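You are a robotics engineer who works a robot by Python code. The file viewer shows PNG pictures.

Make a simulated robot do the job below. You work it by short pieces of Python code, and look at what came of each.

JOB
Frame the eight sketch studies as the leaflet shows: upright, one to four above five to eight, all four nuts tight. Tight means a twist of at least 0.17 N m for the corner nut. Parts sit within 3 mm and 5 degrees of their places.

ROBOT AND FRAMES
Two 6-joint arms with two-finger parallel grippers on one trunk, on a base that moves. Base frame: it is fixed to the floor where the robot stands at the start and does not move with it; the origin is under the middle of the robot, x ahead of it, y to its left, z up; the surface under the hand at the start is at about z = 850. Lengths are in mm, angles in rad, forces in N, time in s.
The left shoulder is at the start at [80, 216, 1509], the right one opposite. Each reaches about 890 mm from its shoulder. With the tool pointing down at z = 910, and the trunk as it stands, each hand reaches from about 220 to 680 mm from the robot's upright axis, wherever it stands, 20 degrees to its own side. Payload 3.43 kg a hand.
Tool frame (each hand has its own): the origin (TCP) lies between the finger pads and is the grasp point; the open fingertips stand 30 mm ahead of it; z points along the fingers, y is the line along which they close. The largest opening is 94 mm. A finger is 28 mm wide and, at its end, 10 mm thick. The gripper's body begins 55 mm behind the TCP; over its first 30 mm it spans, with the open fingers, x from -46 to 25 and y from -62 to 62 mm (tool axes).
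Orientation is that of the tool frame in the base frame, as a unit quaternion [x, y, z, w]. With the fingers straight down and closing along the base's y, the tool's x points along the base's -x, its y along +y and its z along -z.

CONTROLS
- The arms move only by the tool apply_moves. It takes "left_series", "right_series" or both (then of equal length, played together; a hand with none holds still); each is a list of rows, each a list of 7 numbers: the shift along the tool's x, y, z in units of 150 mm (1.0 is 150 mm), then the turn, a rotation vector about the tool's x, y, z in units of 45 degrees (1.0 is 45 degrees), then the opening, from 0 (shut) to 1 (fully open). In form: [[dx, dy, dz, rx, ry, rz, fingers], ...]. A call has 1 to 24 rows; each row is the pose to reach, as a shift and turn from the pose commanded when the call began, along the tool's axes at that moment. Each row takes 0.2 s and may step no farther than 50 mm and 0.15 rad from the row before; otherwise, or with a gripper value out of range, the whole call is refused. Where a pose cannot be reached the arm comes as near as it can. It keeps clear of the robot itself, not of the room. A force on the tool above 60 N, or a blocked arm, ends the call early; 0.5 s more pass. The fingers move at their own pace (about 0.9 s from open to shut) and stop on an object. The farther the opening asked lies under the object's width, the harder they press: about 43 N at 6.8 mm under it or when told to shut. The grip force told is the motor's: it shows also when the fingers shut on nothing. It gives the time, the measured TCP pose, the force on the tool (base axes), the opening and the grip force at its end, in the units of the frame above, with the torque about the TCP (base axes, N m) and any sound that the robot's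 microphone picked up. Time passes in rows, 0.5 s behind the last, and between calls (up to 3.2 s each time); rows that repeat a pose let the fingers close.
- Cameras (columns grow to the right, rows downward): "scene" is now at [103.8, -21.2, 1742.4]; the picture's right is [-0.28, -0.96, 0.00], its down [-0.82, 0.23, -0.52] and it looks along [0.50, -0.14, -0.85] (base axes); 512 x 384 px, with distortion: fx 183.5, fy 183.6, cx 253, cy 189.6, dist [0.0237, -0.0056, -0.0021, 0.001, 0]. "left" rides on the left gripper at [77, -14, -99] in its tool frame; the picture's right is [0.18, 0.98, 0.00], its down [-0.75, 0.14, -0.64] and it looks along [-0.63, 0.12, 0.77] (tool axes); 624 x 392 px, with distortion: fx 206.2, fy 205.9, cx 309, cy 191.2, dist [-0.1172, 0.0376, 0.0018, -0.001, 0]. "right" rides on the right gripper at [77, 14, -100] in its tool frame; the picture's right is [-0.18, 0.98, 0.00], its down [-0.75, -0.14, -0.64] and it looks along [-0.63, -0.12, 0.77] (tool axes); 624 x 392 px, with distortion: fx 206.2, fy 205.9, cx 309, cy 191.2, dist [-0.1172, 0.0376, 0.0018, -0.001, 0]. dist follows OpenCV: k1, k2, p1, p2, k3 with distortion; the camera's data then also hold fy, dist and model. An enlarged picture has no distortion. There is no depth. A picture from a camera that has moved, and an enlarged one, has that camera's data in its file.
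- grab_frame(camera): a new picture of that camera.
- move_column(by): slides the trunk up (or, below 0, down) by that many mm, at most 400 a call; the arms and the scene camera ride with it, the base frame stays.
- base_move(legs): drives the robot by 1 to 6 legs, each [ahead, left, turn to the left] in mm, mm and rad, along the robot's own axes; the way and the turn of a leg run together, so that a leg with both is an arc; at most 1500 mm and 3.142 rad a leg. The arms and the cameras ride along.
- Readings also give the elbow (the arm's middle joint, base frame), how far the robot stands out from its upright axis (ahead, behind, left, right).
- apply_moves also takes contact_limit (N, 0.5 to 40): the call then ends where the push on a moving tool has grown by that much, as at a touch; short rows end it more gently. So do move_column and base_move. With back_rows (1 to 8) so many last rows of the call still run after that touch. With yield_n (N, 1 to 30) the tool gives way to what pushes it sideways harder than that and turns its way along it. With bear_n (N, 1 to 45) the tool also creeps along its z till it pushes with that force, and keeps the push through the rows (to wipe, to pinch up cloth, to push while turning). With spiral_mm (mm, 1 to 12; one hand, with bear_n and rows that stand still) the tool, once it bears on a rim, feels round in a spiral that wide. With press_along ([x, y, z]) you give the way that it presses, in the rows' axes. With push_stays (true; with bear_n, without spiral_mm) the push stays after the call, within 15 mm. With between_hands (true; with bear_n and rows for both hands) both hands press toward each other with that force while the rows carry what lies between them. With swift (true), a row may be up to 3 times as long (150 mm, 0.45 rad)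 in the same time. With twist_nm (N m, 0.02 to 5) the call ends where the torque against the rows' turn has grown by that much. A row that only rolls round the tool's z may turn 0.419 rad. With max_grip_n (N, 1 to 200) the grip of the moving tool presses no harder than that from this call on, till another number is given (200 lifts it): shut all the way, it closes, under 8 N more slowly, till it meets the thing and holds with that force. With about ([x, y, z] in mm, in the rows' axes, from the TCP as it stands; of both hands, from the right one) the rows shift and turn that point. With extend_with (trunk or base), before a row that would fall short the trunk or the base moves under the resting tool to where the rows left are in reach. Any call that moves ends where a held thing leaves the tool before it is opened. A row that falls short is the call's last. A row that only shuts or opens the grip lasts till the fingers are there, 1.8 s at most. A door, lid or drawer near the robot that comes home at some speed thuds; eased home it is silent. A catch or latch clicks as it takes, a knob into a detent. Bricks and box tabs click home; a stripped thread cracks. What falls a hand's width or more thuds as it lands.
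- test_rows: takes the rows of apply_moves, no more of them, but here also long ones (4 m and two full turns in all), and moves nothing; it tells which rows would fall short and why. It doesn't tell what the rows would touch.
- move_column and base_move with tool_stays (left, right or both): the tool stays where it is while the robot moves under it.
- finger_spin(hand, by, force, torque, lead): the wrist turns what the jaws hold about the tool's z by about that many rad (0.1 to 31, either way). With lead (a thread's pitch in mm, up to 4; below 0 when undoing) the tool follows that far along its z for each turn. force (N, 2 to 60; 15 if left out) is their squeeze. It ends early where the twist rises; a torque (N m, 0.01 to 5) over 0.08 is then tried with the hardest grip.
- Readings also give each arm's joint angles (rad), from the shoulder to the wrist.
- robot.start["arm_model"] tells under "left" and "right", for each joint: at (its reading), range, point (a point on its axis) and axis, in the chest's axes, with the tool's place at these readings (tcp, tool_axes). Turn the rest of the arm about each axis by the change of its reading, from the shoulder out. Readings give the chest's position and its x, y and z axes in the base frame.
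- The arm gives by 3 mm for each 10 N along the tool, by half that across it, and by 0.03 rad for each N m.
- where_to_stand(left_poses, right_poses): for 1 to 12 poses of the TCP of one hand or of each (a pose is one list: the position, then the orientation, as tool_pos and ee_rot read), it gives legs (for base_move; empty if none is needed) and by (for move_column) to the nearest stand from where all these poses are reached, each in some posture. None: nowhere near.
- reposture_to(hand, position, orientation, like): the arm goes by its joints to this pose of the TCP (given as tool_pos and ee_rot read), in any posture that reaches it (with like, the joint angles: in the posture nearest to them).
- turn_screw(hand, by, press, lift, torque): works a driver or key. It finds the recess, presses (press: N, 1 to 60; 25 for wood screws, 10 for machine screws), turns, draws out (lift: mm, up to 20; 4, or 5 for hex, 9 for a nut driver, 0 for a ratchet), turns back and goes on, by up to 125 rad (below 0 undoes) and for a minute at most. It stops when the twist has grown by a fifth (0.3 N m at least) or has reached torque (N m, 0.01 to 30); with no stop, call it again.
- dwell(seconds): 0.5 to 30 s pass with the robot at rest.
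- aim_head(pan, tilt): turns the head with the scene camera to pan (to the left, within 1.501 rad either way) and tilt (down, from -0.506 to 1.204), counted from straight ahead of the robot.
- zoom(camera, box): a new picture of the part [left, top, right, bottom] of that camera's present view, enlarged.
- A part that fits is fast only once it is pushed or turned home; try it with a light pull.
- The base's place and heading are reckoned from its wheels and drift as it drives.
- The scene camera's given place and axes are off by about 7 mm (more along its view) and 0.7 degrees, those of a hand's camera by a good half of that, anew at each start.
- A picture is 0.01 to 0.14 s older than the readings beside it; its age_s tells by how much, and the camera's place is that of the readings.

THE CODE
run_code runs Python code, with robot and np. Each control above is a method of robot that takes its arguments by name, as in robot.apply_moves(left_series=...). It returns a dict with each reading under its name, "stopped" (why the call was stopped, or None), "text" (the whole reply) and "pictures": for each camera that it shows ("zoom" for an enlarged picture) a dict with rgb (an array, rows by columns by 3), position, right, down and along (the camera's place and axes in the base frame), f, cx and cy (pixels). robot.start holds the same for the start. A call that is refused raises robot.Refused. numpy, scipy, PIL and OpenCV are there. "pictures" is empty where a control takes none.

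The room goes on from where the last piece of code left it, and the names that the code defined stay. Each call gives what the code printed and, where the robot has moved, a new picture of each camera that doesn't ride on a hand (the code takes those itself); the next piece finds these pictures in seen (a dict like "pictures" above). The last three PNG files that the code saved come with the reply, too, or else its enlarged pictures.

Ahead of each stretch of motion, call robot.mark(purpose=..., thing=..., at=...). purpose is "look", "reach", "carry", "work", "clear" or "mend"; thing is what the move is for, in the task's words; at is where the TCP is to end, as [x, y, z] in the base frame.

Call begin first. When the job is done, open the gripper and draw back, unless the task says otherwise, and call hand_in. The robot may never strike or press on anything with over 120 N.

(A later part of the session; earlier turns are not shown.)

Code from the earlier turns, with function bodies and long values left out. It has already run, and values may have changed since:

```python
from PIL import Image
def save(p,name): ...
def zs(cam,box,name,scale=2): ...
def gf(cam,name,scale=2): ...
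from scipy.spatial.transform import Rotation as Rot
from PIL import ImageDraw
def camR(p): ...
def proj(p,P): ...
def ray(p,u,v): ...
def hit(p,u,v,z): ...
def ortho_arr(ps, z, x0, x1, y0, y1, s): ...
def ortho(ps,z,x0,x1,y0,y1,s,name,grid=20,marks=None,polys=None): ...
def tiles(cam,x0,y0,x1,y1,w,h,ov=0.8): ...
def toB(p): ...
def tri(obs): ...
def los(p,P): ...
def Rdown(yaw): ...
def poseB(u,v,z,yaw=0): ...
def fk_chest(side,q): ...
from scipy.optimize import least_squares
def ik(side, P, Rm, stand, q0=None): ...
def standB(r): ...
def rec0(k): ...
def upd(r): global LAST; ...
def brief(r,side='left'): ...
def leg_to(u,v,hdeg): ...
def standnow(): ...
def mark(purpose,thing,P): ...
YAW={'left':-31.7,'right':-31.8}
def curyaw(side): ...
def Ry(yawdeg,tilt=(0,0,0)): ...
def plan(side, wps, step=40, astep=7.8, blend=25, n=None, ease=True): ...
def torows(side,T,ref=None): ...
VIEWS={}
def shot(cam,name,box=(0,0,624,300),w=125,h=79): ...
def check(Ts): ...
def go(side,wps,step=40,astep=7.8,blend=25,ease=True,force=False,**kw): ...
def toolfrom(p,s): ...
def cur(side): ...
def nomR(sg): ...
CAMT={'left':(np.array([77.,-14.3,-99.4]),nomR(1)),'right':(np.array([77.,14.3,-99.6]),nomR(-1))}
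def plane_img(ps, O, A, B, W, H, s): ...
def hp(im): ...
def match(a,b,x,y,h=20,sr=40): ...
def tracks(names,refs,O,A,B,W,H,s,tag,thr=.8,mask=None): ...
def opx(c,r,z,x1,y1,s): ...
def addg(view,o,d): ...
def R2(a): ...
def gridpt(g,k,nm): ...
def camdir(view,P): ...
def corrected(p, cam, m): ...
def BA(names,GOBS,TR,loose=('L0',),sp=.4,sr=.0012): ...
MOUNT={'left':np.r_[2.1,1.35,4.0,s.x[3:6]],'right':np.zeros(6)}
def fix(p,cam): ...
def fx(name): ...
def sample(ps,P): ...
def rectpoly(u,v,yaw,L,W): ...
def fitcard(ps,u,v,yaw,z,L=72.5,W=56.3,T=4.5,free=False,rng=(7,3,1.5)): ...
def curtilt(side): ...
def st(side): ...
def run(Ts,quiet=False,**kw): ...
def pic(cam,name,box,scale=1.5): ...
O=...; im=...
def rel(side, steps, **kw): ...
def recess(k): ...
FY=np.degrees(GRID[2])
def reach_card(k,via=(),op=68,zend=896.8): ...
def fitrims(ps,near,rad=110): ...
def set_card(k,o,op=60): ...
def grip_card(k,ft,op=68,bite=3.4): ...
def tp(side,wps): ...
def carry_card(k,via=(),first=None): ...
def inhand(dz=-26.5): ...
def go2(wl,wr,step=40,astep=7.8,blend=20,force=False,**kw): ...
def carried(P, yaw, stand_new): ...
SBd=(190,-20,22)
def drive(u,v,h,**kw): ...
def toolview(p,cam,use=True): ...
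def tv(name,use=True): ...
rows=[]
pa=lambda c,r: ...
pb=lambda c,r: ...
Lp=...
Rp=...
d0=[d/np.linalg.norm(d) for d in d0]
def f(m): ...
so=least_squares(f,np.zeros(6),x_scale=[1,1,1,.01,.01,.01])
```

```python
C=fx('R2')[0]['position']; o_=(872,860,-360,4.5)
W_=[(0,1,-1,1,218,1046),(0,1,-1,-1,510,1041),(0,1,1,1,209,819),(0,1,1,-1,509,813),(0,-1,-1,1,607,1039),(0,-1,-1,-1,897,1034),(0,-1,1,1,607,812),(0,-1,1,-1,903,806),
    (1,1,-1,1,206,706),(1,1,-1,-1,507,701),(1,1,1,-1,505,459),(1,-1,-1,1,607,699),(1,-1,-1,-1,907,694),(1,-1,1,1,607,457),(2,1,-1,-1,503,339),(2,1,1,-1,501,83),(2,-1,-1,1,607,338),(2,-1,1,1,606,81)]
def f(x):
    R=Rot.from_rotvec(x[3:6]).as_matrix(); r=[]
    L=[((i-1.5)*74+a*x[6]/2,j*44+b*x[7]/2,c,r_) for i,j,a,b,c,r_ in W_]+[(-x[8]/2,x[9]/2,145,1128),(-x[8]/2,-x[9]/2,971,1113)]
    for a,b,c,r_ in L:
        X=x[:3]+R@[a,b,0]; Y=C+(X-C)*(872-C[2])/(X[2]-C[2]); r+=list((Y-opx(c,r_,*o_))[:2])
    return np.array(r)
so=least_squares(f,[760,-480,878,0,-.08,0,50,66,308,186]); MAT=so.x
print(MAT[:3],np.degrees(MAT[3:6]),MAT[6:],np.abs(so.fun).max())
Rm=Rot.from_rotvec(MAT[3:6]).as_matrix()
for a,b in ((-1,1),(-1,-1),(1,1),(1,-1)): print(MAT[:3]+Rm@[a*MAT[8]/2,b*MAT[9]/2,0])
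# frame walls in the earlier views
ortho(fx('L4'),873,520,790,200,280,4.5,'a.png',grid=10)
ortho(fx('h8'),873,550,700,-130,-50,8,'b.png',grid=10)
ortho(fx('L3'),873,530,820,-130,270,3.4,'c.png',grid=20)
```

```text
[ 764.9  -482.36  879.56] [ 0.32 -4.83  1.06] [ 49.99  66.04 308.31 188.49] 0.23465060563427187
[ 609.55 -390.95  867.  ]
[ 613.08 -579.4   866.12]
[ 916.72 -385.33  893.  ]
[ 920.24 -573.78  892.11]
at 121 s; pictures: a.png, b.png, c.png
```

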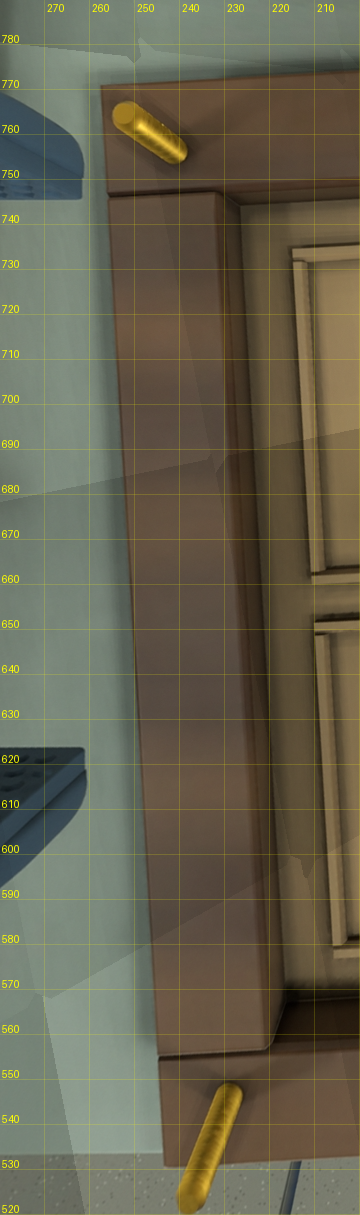

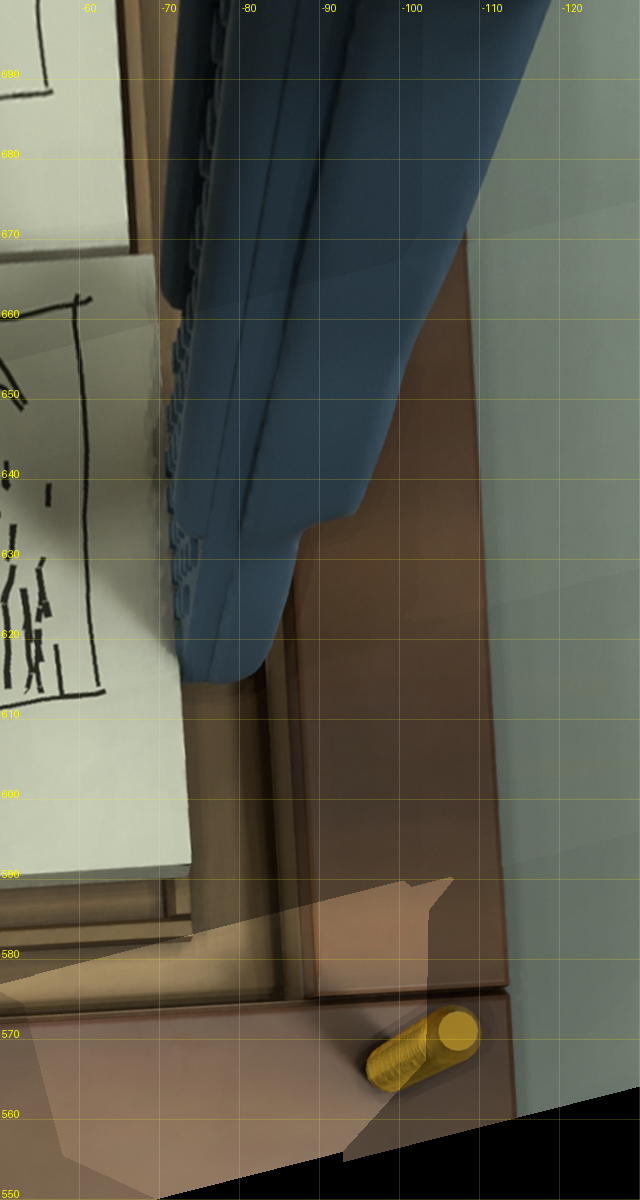

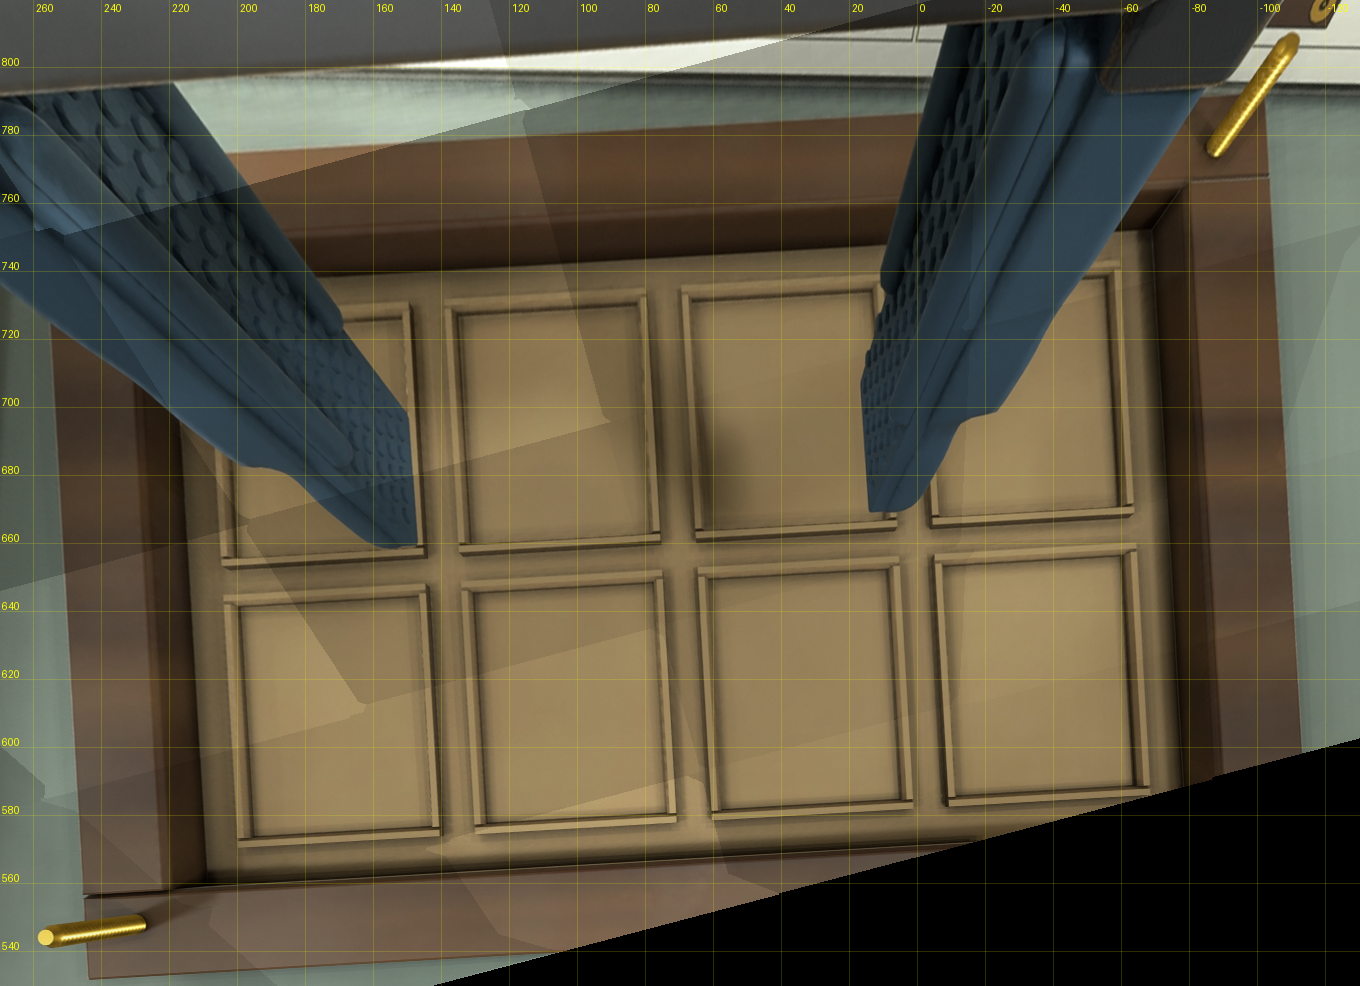

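```python
Rm=Rot.from_rotvec(MAT[3:6]).as_matrix(); nM=Rm[:,2]
G=MAT[:3]+Rm@[-29,0,0]; Pg=G+nM*25.6; tl=(0.3,-4.83,0); print(Pg)
mark('reach','mat',Pg)
go('right',[(*(Pg+nM*25),1.06,44,tl),(*Pg,1.06,44,tl)],step=25,blend=15)
shot('right','R3',(0,0,624,300))
def mat_img(ps,X,Rm,name,s=4,z=0):
    im=plane_img(ps,X+Rm@[110,120,z],-Rm[:,1],-Rm[:,0],240*s,240*s,s); im=Image.fromarray(im); d=ImageDraw.Draw(im)
    for i in range(4):
        for j in (-1,1):
            q=[((120-(j*44+b*33))*s,(110-((i-1.5)*74+a*25))*s) for a,b in ((1,1),(1,-1),(-1,-1),(-1,1),(1,1))]; d.line(q,fill=(255,0,255))
    im.save(name)
mat_img(fx('R3'),MAT[:3],Rm,'a.png')
```

```text
[ 733.85 -483.05  902.62]
t=122.8 right [ 734.  -481.4  901.5] yaw 1.0 tilt [ 0.4 -5. ] F [0.1 1.  0.1] gap 44.3 grip 0.0
at 123 s; pictures: scene, a.png
```

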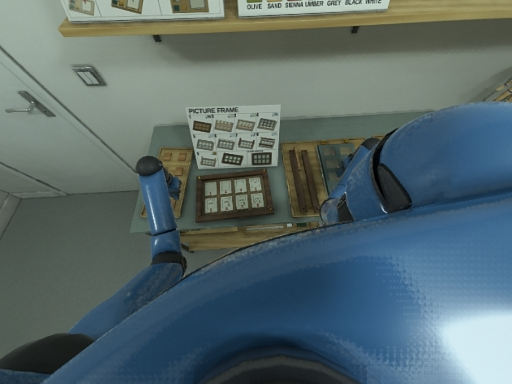

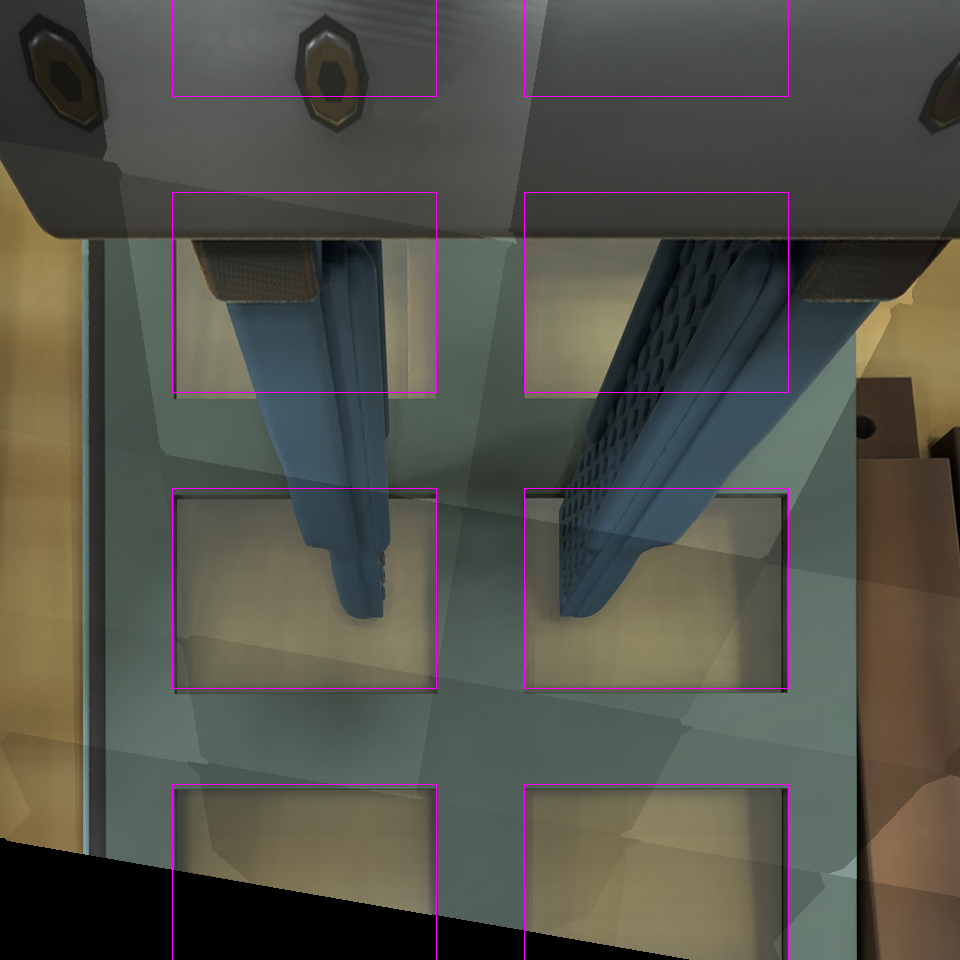

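```python
r=rel('right',[(0,-1.8,0,0,44),(0,-1.8,0,0,0)],max_grip_n=28)
assert 18<r['right_finger_gap']<24
P,R=cur('right')
mark('carry','mat',[661,71,893])
go('right',[(P[0]-2,P[1],P[2]+22,1.06,0,tl),(P[0]-12,P[1]+25,950,5,0)],step=22,blend=12)
shot('right','R4',(0,0,624,300))
P,R=cur('right')
def mat_tool(name,out,z=25.2):
    im=plane_img(tv(name),np.array([-80.,120,z]),np.array([0,-1.,0]),np.array([1.,0,0]),1200,900,5); Image.fromarray(im).save(out)
mat_tool('R3','a.png'); mat_tool('R4','b.png')
```

```text
t=124.4 right [ 735.7 -483.3  901.6] yaw 1.0 F [ 0.5  0.4 -0.3] T [-0.06  0.02  0.01] gap 21.1 grip 24.9  
t=125.5 right [ 721.9 -458.2  950.3] yaw 5.1 tilt [-0.2  0.2] F [ 0.3  0.2 -0.8] gap 21.1 grip 24.7
at 125 s; pictures: scene, a.png, b.png
```

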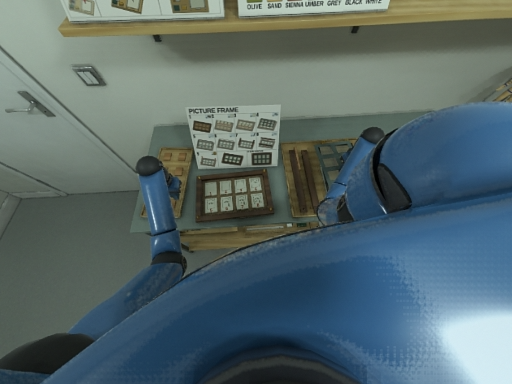

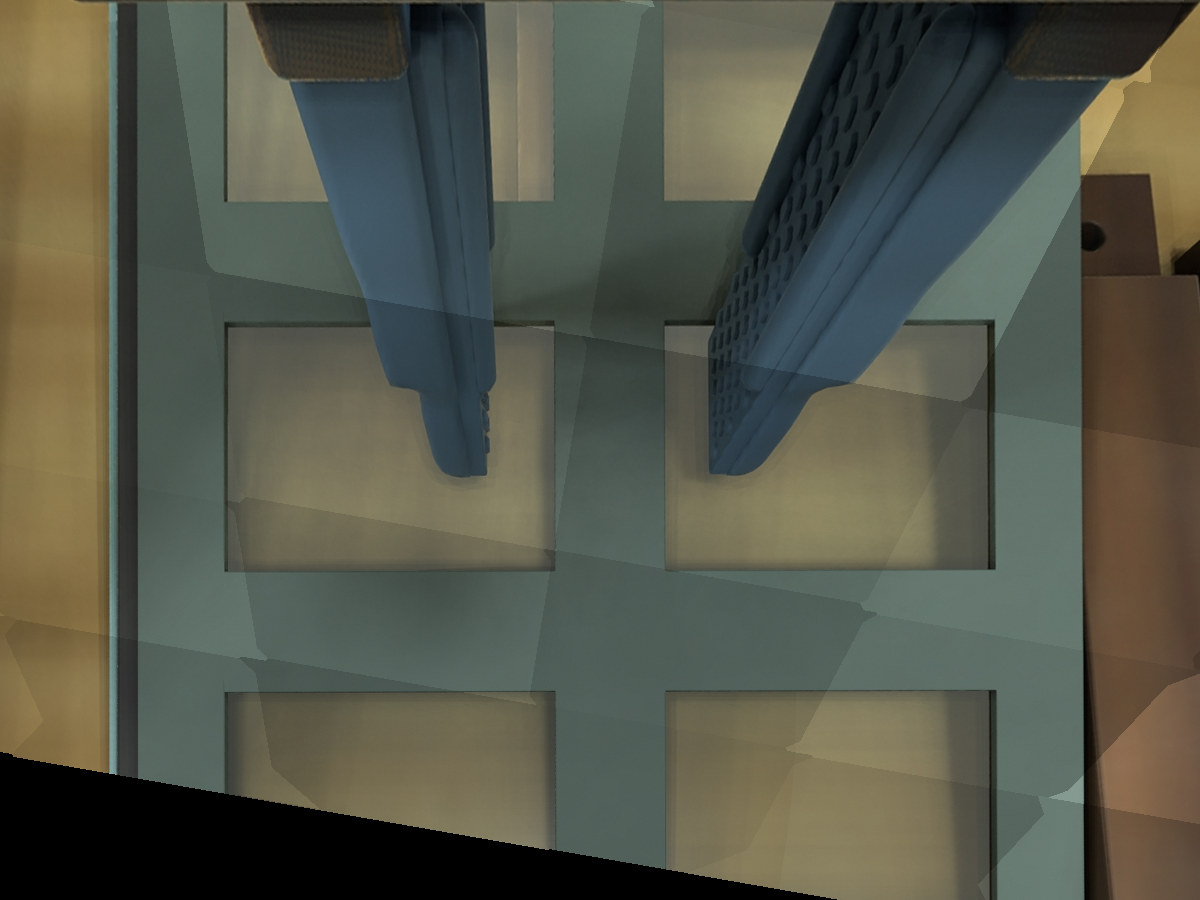

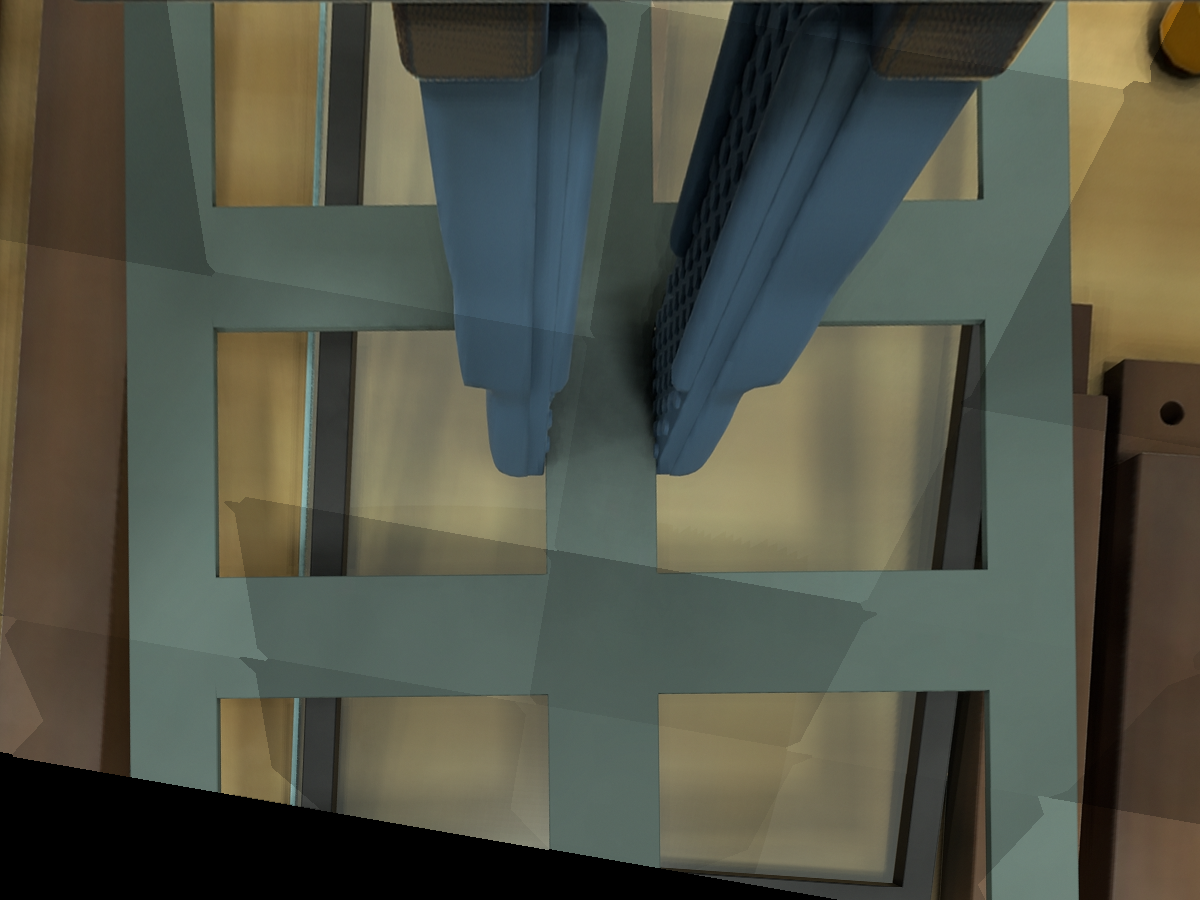

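```python
FC=np.array([659.3,73.3]); FY=3.6
yt=90+FY-.45; T_=FC-27.3*np.array([np.cos(np.radians(yt)),np.sin(np.radians(yt))])
mark('carry','mat',[*T_,894])
go('right',[(655,-280,955,68,0),(*T_,950,yt,0),(*T_,910,yt,0)],step=32,astep=6.5,blend=30)
shot('right','R5',(0,0,624,300)); shot('left','L10',(0,0,624,300))
ortho(fx('R5'),874,520,800,-60,140,4.5,'a.png',grid=20)
ortho(fx('L10'),874,520,800,60,280,4.5,'b.png',grid=20)
```

```text
t=130.2 right [661.5  44.4 909.9] yaw 93.0 tilt [ 0.2 -0.1] F [ 1.9 -0.6 -0.4] gap 21.1 grip 24.9
at 130 s; pictures: scene, a.png, b.png
```

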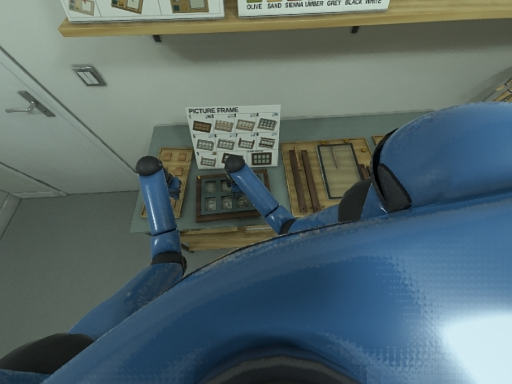

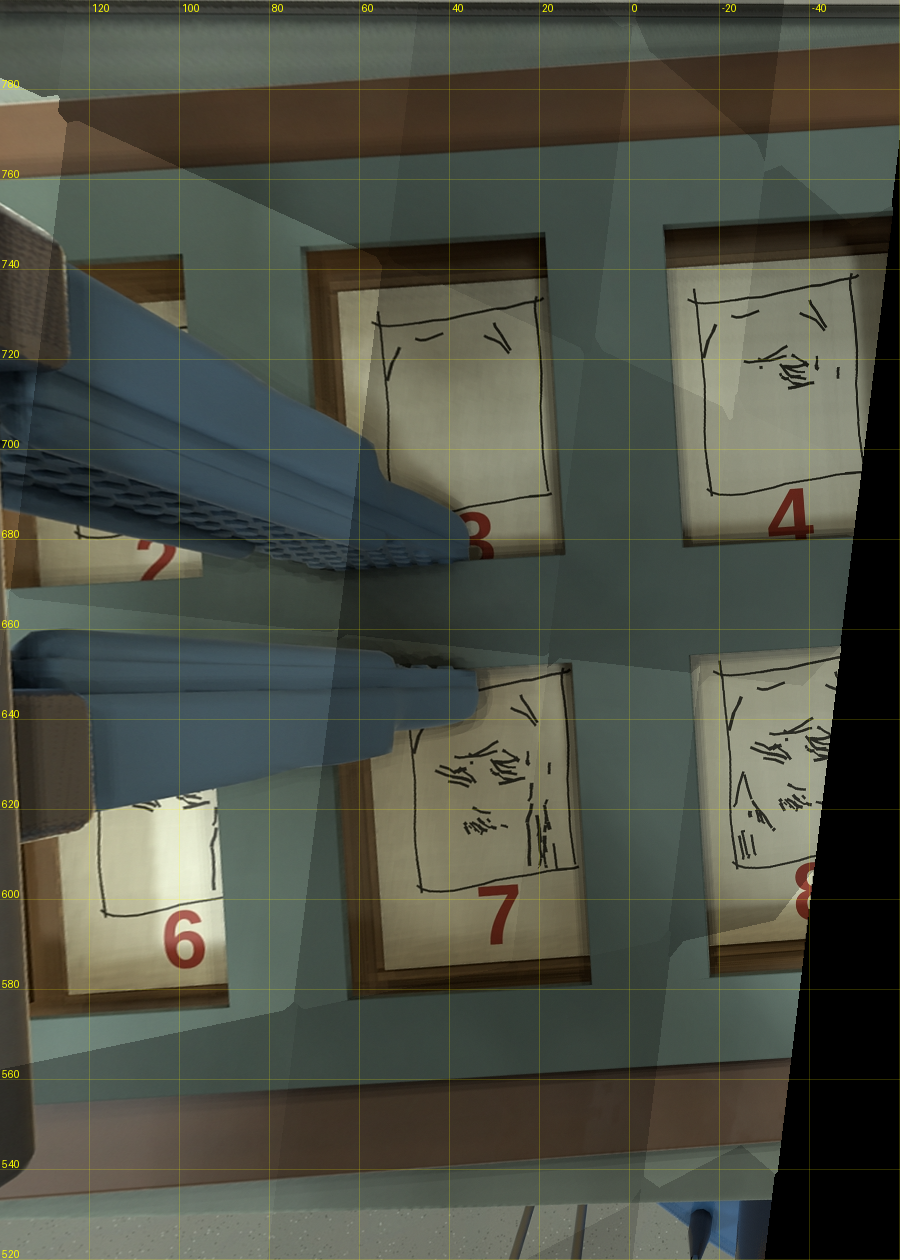

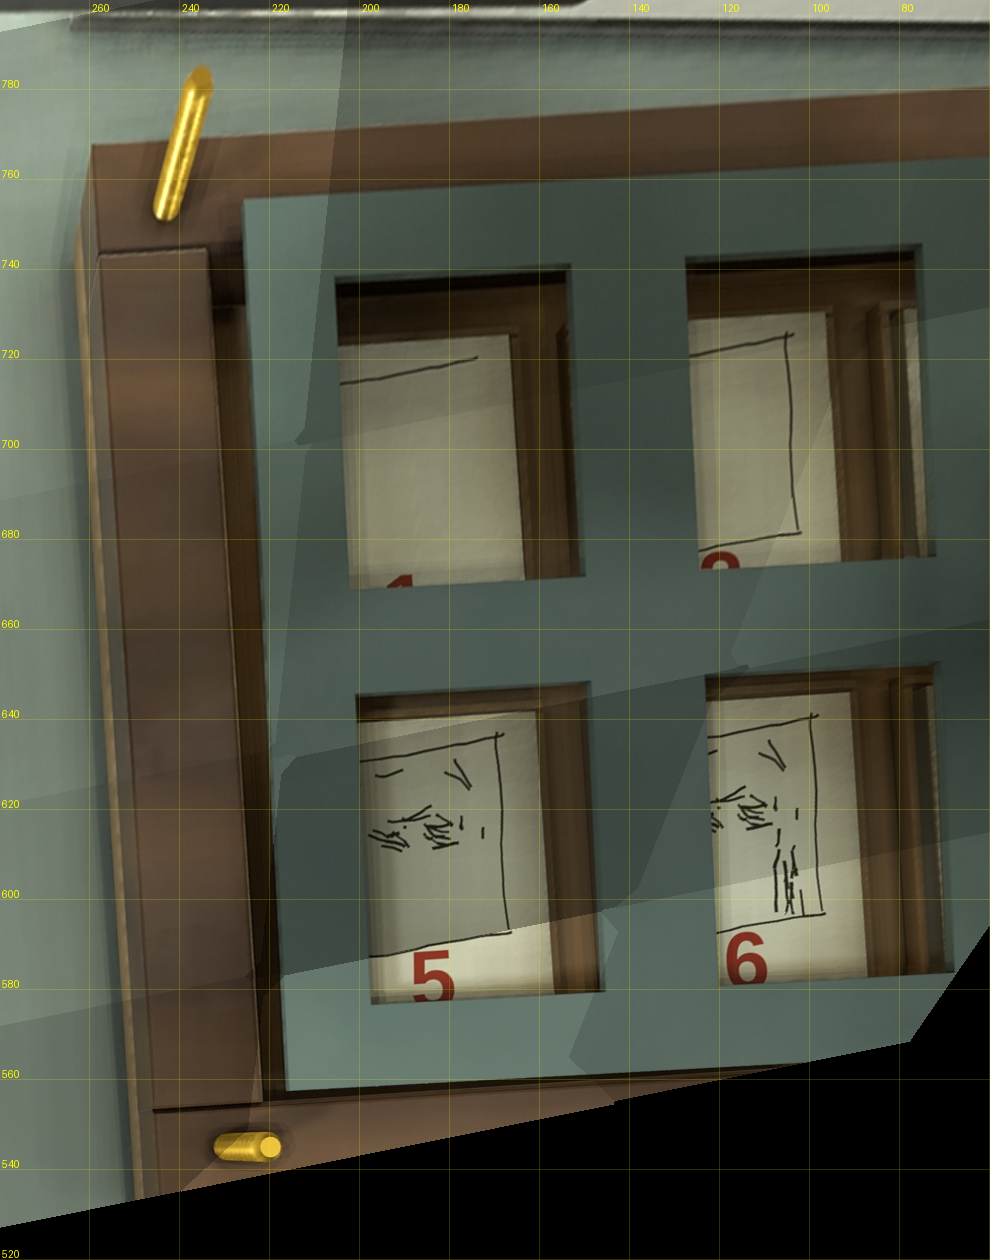

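```python
def up(C,P,z): return C+(P-C)*(z-C[2])/(P[2]-C[2])
def inF(P,c=None,y=None): return R2(np.radians(FY if y is None else y)).T@(P[:2]-(FC if c is None else c))
CR=fx('R5')[0]['position']; CL=fx('L10')[0]['position']; print(CR,CL)
oR=(874,800,140,4.5); oL=(874,800,280,4.5)
def show(C,o,z,pts):
    for k,(c,r_) in pts.items(): print('  ',k,inF(up(C,opx(c,r_,*o),z)))
print('right: cards (expect 3: 80,-9; 7: -80,-9; 6: -80,65)'); show(CR,oR,865,{'3FL':(337,291),'7NL':(384,969),'6NL':(69,994)})
print('right: frame'); show(CR,oR,873.5,{'far':(450,73),'near':(450,1163.5)})
print('right: mat (3: 77/11,-12/-62)'); show(CR,oR,884.7,{'3FL':(301,247),'3FR':(545,233),'3NR':(565,553),'7NL':(348,999),'7NR':(591,984),'4FL':(663,225),'8NL':(710,977)})
print('left: cards (1: 80,83; 2: 80,9; 5: -8,83)'); show(CL,oL,865,{'1FR':(509,335),'2FR':(825,312),'5FR':(535,712),'6FR':(850,692)})
print('left: frame'); show(CL,oL,873.5,{'FL':(92,144),'NLj':(153,1109),'far':(990,86),'in':(207,249),'in2':(261,1102)})
print('left: mat'); show(CL,oL,884.2,{'FL':(243,199),'NL':(287,1091),'1FL':(334,277),'1FR':(571,264),'5NL':(371,1004),'6NR':(954,972),'2FR':(921,244)})
```

```text
[ 649.86  -33.34 1007.71] [ 545.37  299.13 1066.7 ]
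right: cards (expect 3: 80,-9; 7: -80,-9; 6: -80,65)
   3FL [81.4  -6.81]
   7NL [-79.79  -7.83]
   6NL [-81.02  67.1 ]
right: frame
   far [122.54 -40.91]
   near [-120.22  -25.64]
right: mat (3: 77/11,-12/-62)
   3FL [ 77.38 -13.7 ]
   3FR [ 77.1  -63.66]
   3NR [ 11.56 -63.63]
   7NL [-76.66 -13.63]
   7NR [-76.72 -63.4 ]
   4FL [ 77.22 -87.84]
   8NL [-76.82 -87.77]
left: cards (1: 80,83; 2: 80,9; 5: -8,83)
   1FR [79.89 82.44]
   2FR [80.61  8.75]
   5FR [-8.01 81.91]
   6FR [-7.97  8.5 ]
left: frame
   FL [120.63 178.82]
   NLj [-94.8  178.76]
   far [120.97 -21.67]
   in [ 95.68 154.72]
   in2 [-94.75 154.64]
left: mat
   FL [ 94.89 150.81]
   NL [-93.05 153.35]
   1FL [ 77.31 132.72]
   1FR [76.9  82.77]
   5NL [-75.89 134.56]
   6NR [-76.87  11.68]
   2FR [76.48  8.99]
at 130 s; pictures: none, as the robot has not moved
```

```python
d=(.35,2.3)
r=rel('right',[(*d,-2,.6,0),(*d,-5,.6,0),(*d,-8,.6,0),(*d,-11,.6,0),(*d,-13,.6,0),(*d,-14.3,.6,0)],contact_limit=4)
shot('right','R6',(0,0,624,300)); shot('left','L11',(0,0,624,300))
ortho(fx('R6'),874,520,800,-60,140,4,'a.png',grid=0)
ortho(fx('L11'),874,520,800,60,280,4,'b.png',grid=0)
```

```text
t=131.7 right [661.5  46.8 896. ] yaw 93.5 F [-0.2 -1.2 -0.4] T [0.04 0.03 0.06] gap 21.1 grip 24.9
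at 132 s; pictures: scene, a.png, b.png
```

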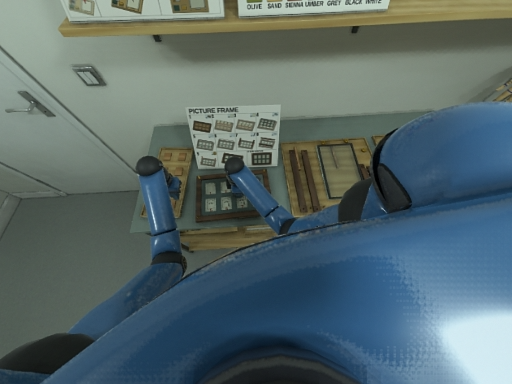

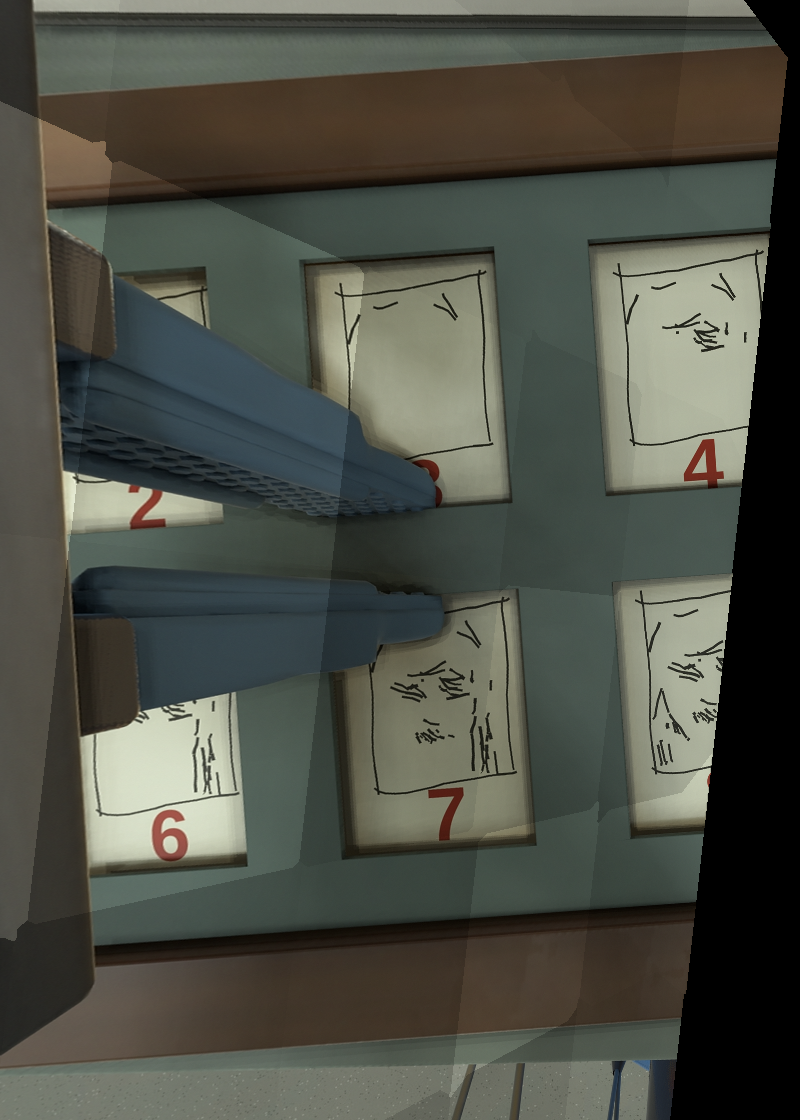

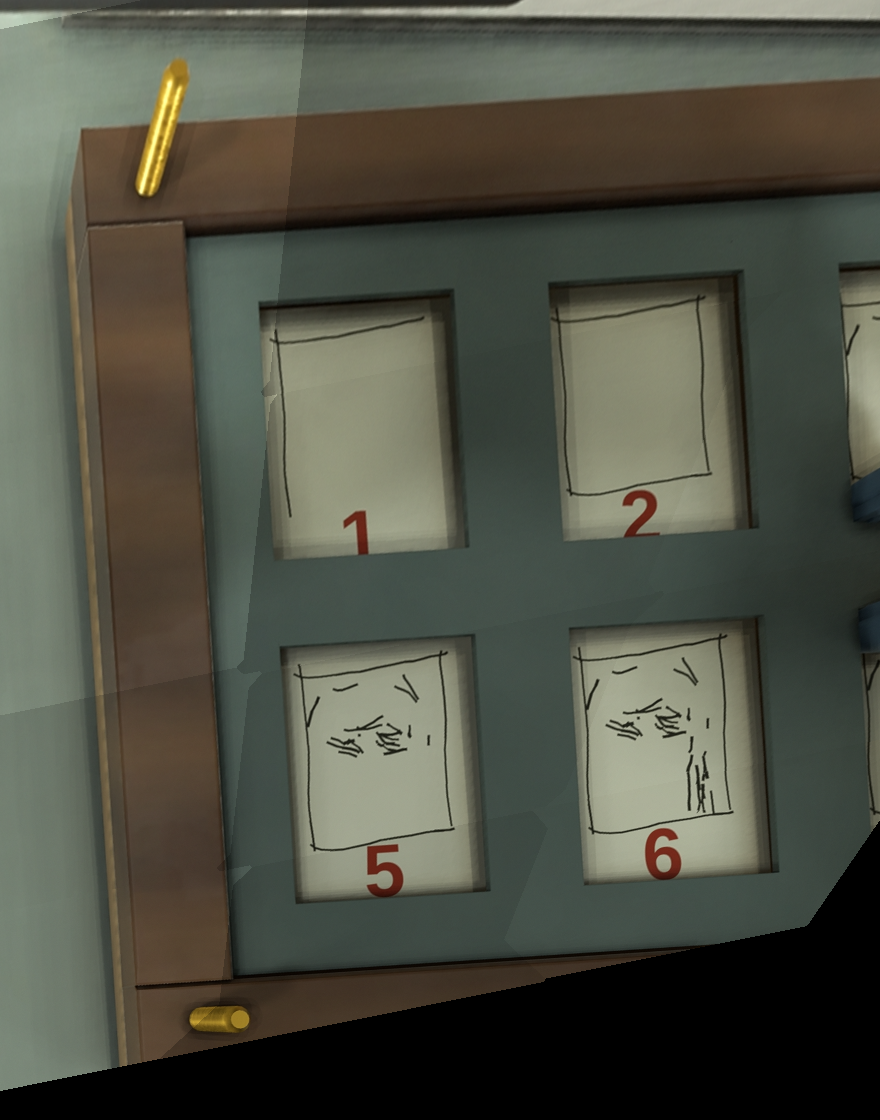

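```python
mark('clear','mat',[661,47,935])
r=rel('right',[(0,0,-.8,0,0),(0,0,-.8,0,32)])
P,R=cur('right')
mark('reach','spacer',[763,-389,903])
go('right',[(P[0],P[1],925,93.5,32),(662,0,950,84,32),(680,-392,975,1,30)],blend=14)
shot('right','R7',(0,0,624,300)); shot('left','L12',(0,0,624,300)); S3=shot('scene','S3',(185,130,400,230),80,60)
n0=nM; O=MAT[:3]-nM*2.2
im=plane_img(fx('R7'),O+Rm@[120,130,0],-Rm[:,1],-Rm[:,0],1200,1300,4.5); Image.fromarray(im).save('a.png')
ortho(fx('L12'),867,520,800,-40,280,3.5,'b.png',grid=0)
ortho(S3,865,520,830,-140,290,3,'c.png',grid=0)
```

```text
t=132.8 right [661.8  46.6 895.1] yaw 93.5 F [-0.5 -0.8 -0.4] T [ 0.03 -0.01  0.04] gap 32.0 grip 0.0  
Traceback (most recent call last):
  File "code58", line 6, in <module>
    go('right',[(P[0],P[1],925,93.5,32),(662,0,950,84,32),(680,-392,975,1,30)],blend=14)
    ~~^^^^^^^^^^^^^^^^^^^^^^^^^^^^^^^^^^^^^^^^^^^^^^^^^^^^^^^^^^^^^^^^^^^^^^^^^^^^^^^^^^
  File "code17", line 9, in go
    if t!='every row is in reach' and not force: raise RuntimeError(t)
                                                 ^^^^^^^^^^^^^^^^^^^^^
RuntimeError: right hand would fall short: row 10, 11, 12, 13, 14 (row 10: joint 5 at its end (1 is at the shoulder); short by 12.0 mm and 0.052 rad; the last pose is in reach with the trunk moved by 50.0 mm; with extend_with the robot looks for a place from which the rows are in reach)
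at 133 s; pictures: scene
```

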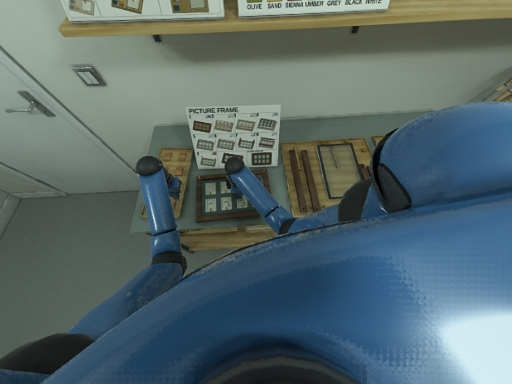

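```python
go('right',[(P[0],P[1],925,93.5,32),(662,0,945,84,32),(682,-392,962,1,30,tl)],blend=14)
shot('right','R7',(0,0,624,300)); shot('left','L12',(0,0,624,300)); S3=shot('scene','S3',(185,130,400,230),80,60)
n0=nM; O=MAT[:3]-nM*2.2
im=plane_img(fx('R7'),O+Rm@[120,130,0],-Rm[:,1],-Rm[:,0],1200,1300,4.5); Image.fromarray(im).save('a.png')
ortho(fx('L12'),867,520,800,-40,280,3.5,'b.png',grid=0)
ortho(S3,865,520,830,-140,290,3,'c.png',grid=0)
```

```text
t=136.1 right [ 682.2 -392.7  962.6] yaw 1.4 tilt [ 0.3 -4.7] F [1.  0.1 0.4] gap 30.1 grip 0.0
at 136 s; pictures: scene, a.png, b.png, c.png
```

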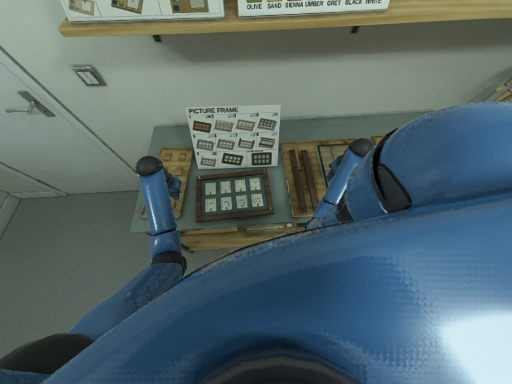

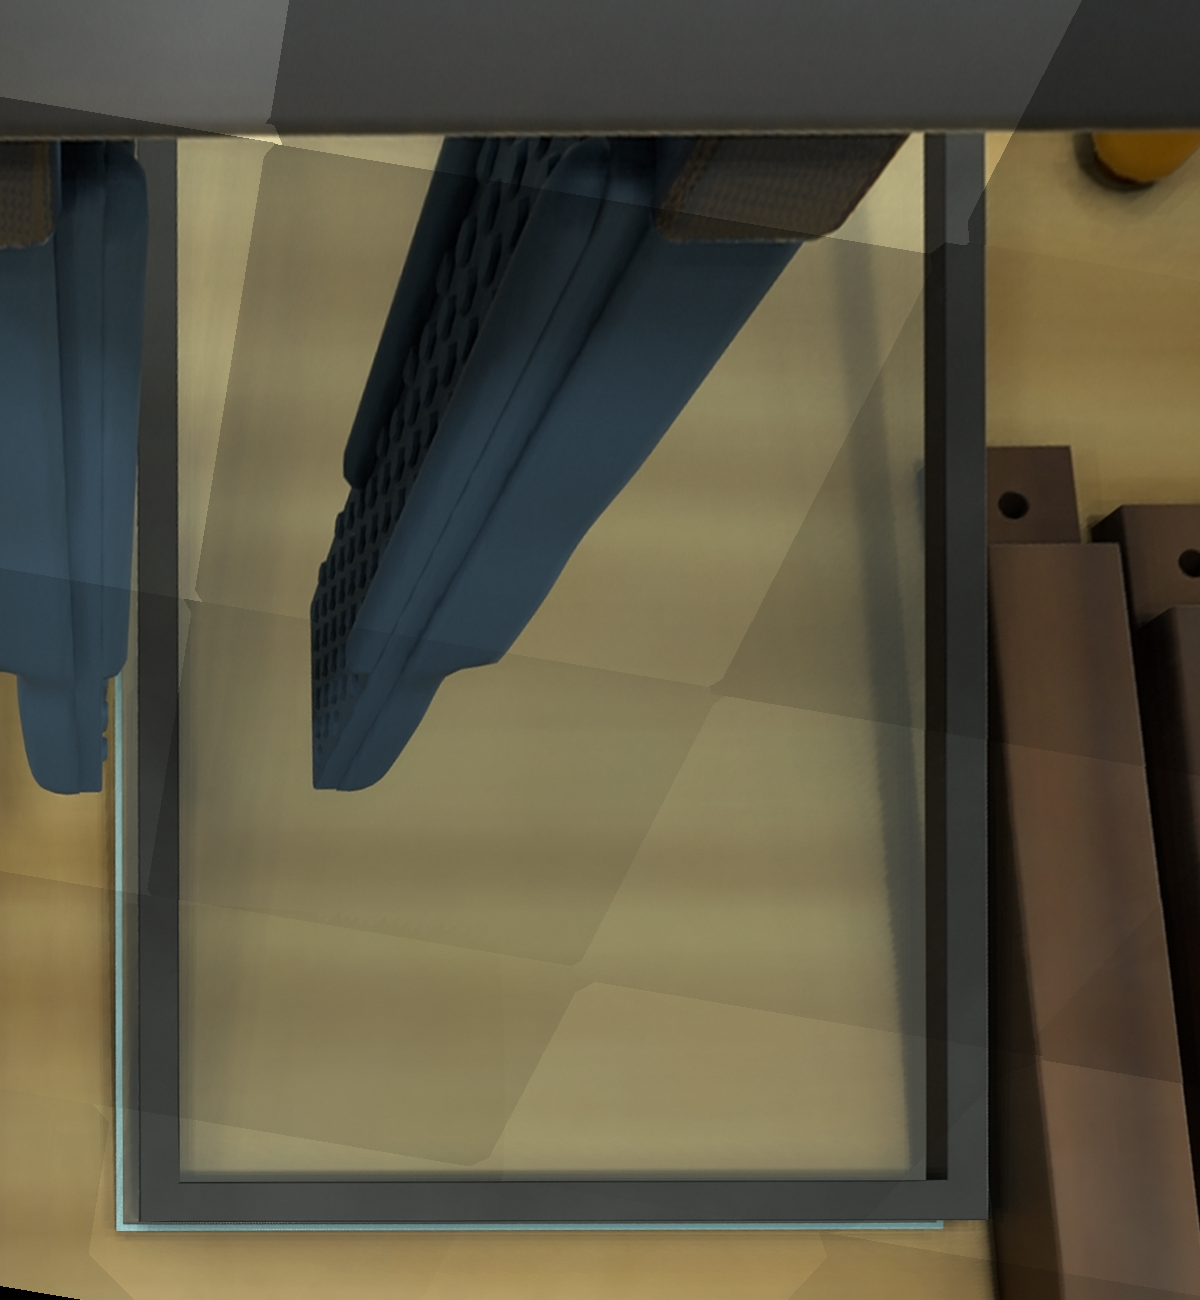

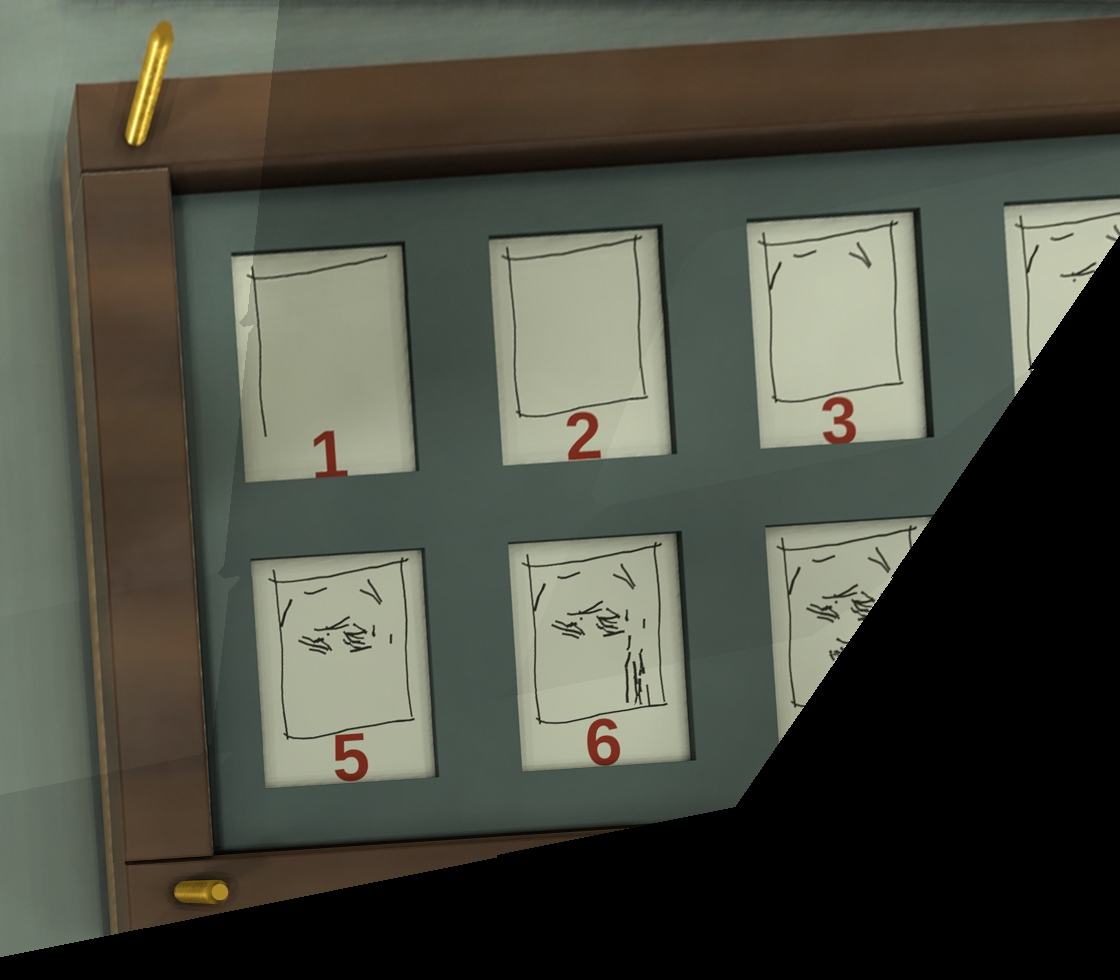

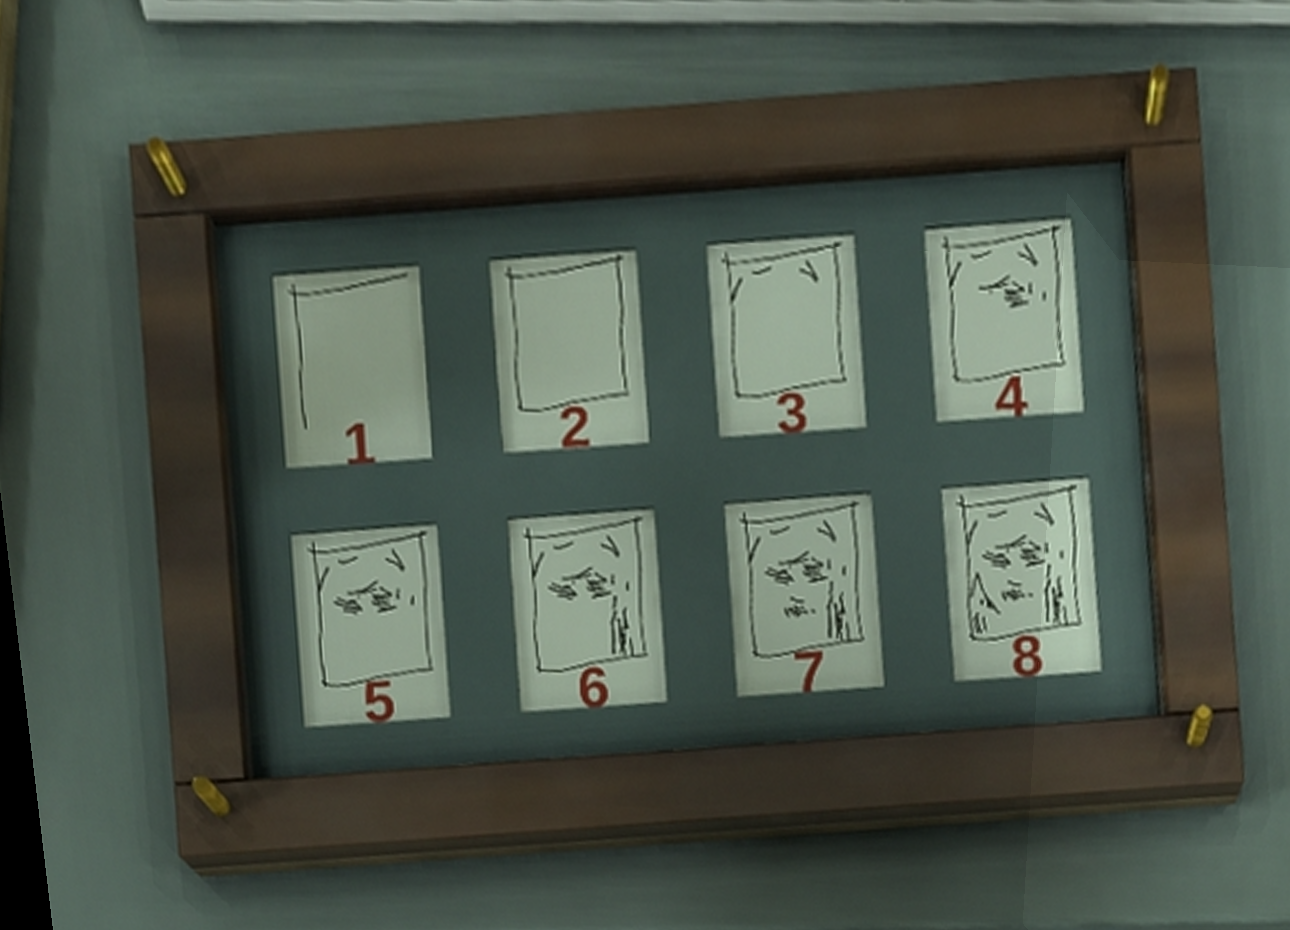

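```python
G=O+Rm@[2.8,95.0,0]; Pg=G+nM*26.5; print(Pg)
mark('reach','spacer',Pg)
go('right',[(*(Pg+nM*20),1.25,24,tl),(*Pg,1.25,24,tl)],step=25,blend=12)
shot('right','R8',(0,0,624,300))
def tool_img(name,out,z,x0=-80,y1=40,W=250,H=180,s=5):
    im=plane_img(tv(name),np.array([float(x0),y1,z]),np.array([0,-1.,0]),np.array([1.,0,0]),int(W*s),int(H*s),s); Image.fromarray(im).save(out)
tool_img('R8','a.png',26.5)
```

```text
[ 763.87 -387.48  904.45]
t=138.5 right [ 765.4 -385.5  905. ] yaw 1.4 tilt [ 0.4 -5.2] F [ 0.2 -0.7  0. ] gap 24.0 grip 0.0
at 139 s; pictures: scene, a.png
```

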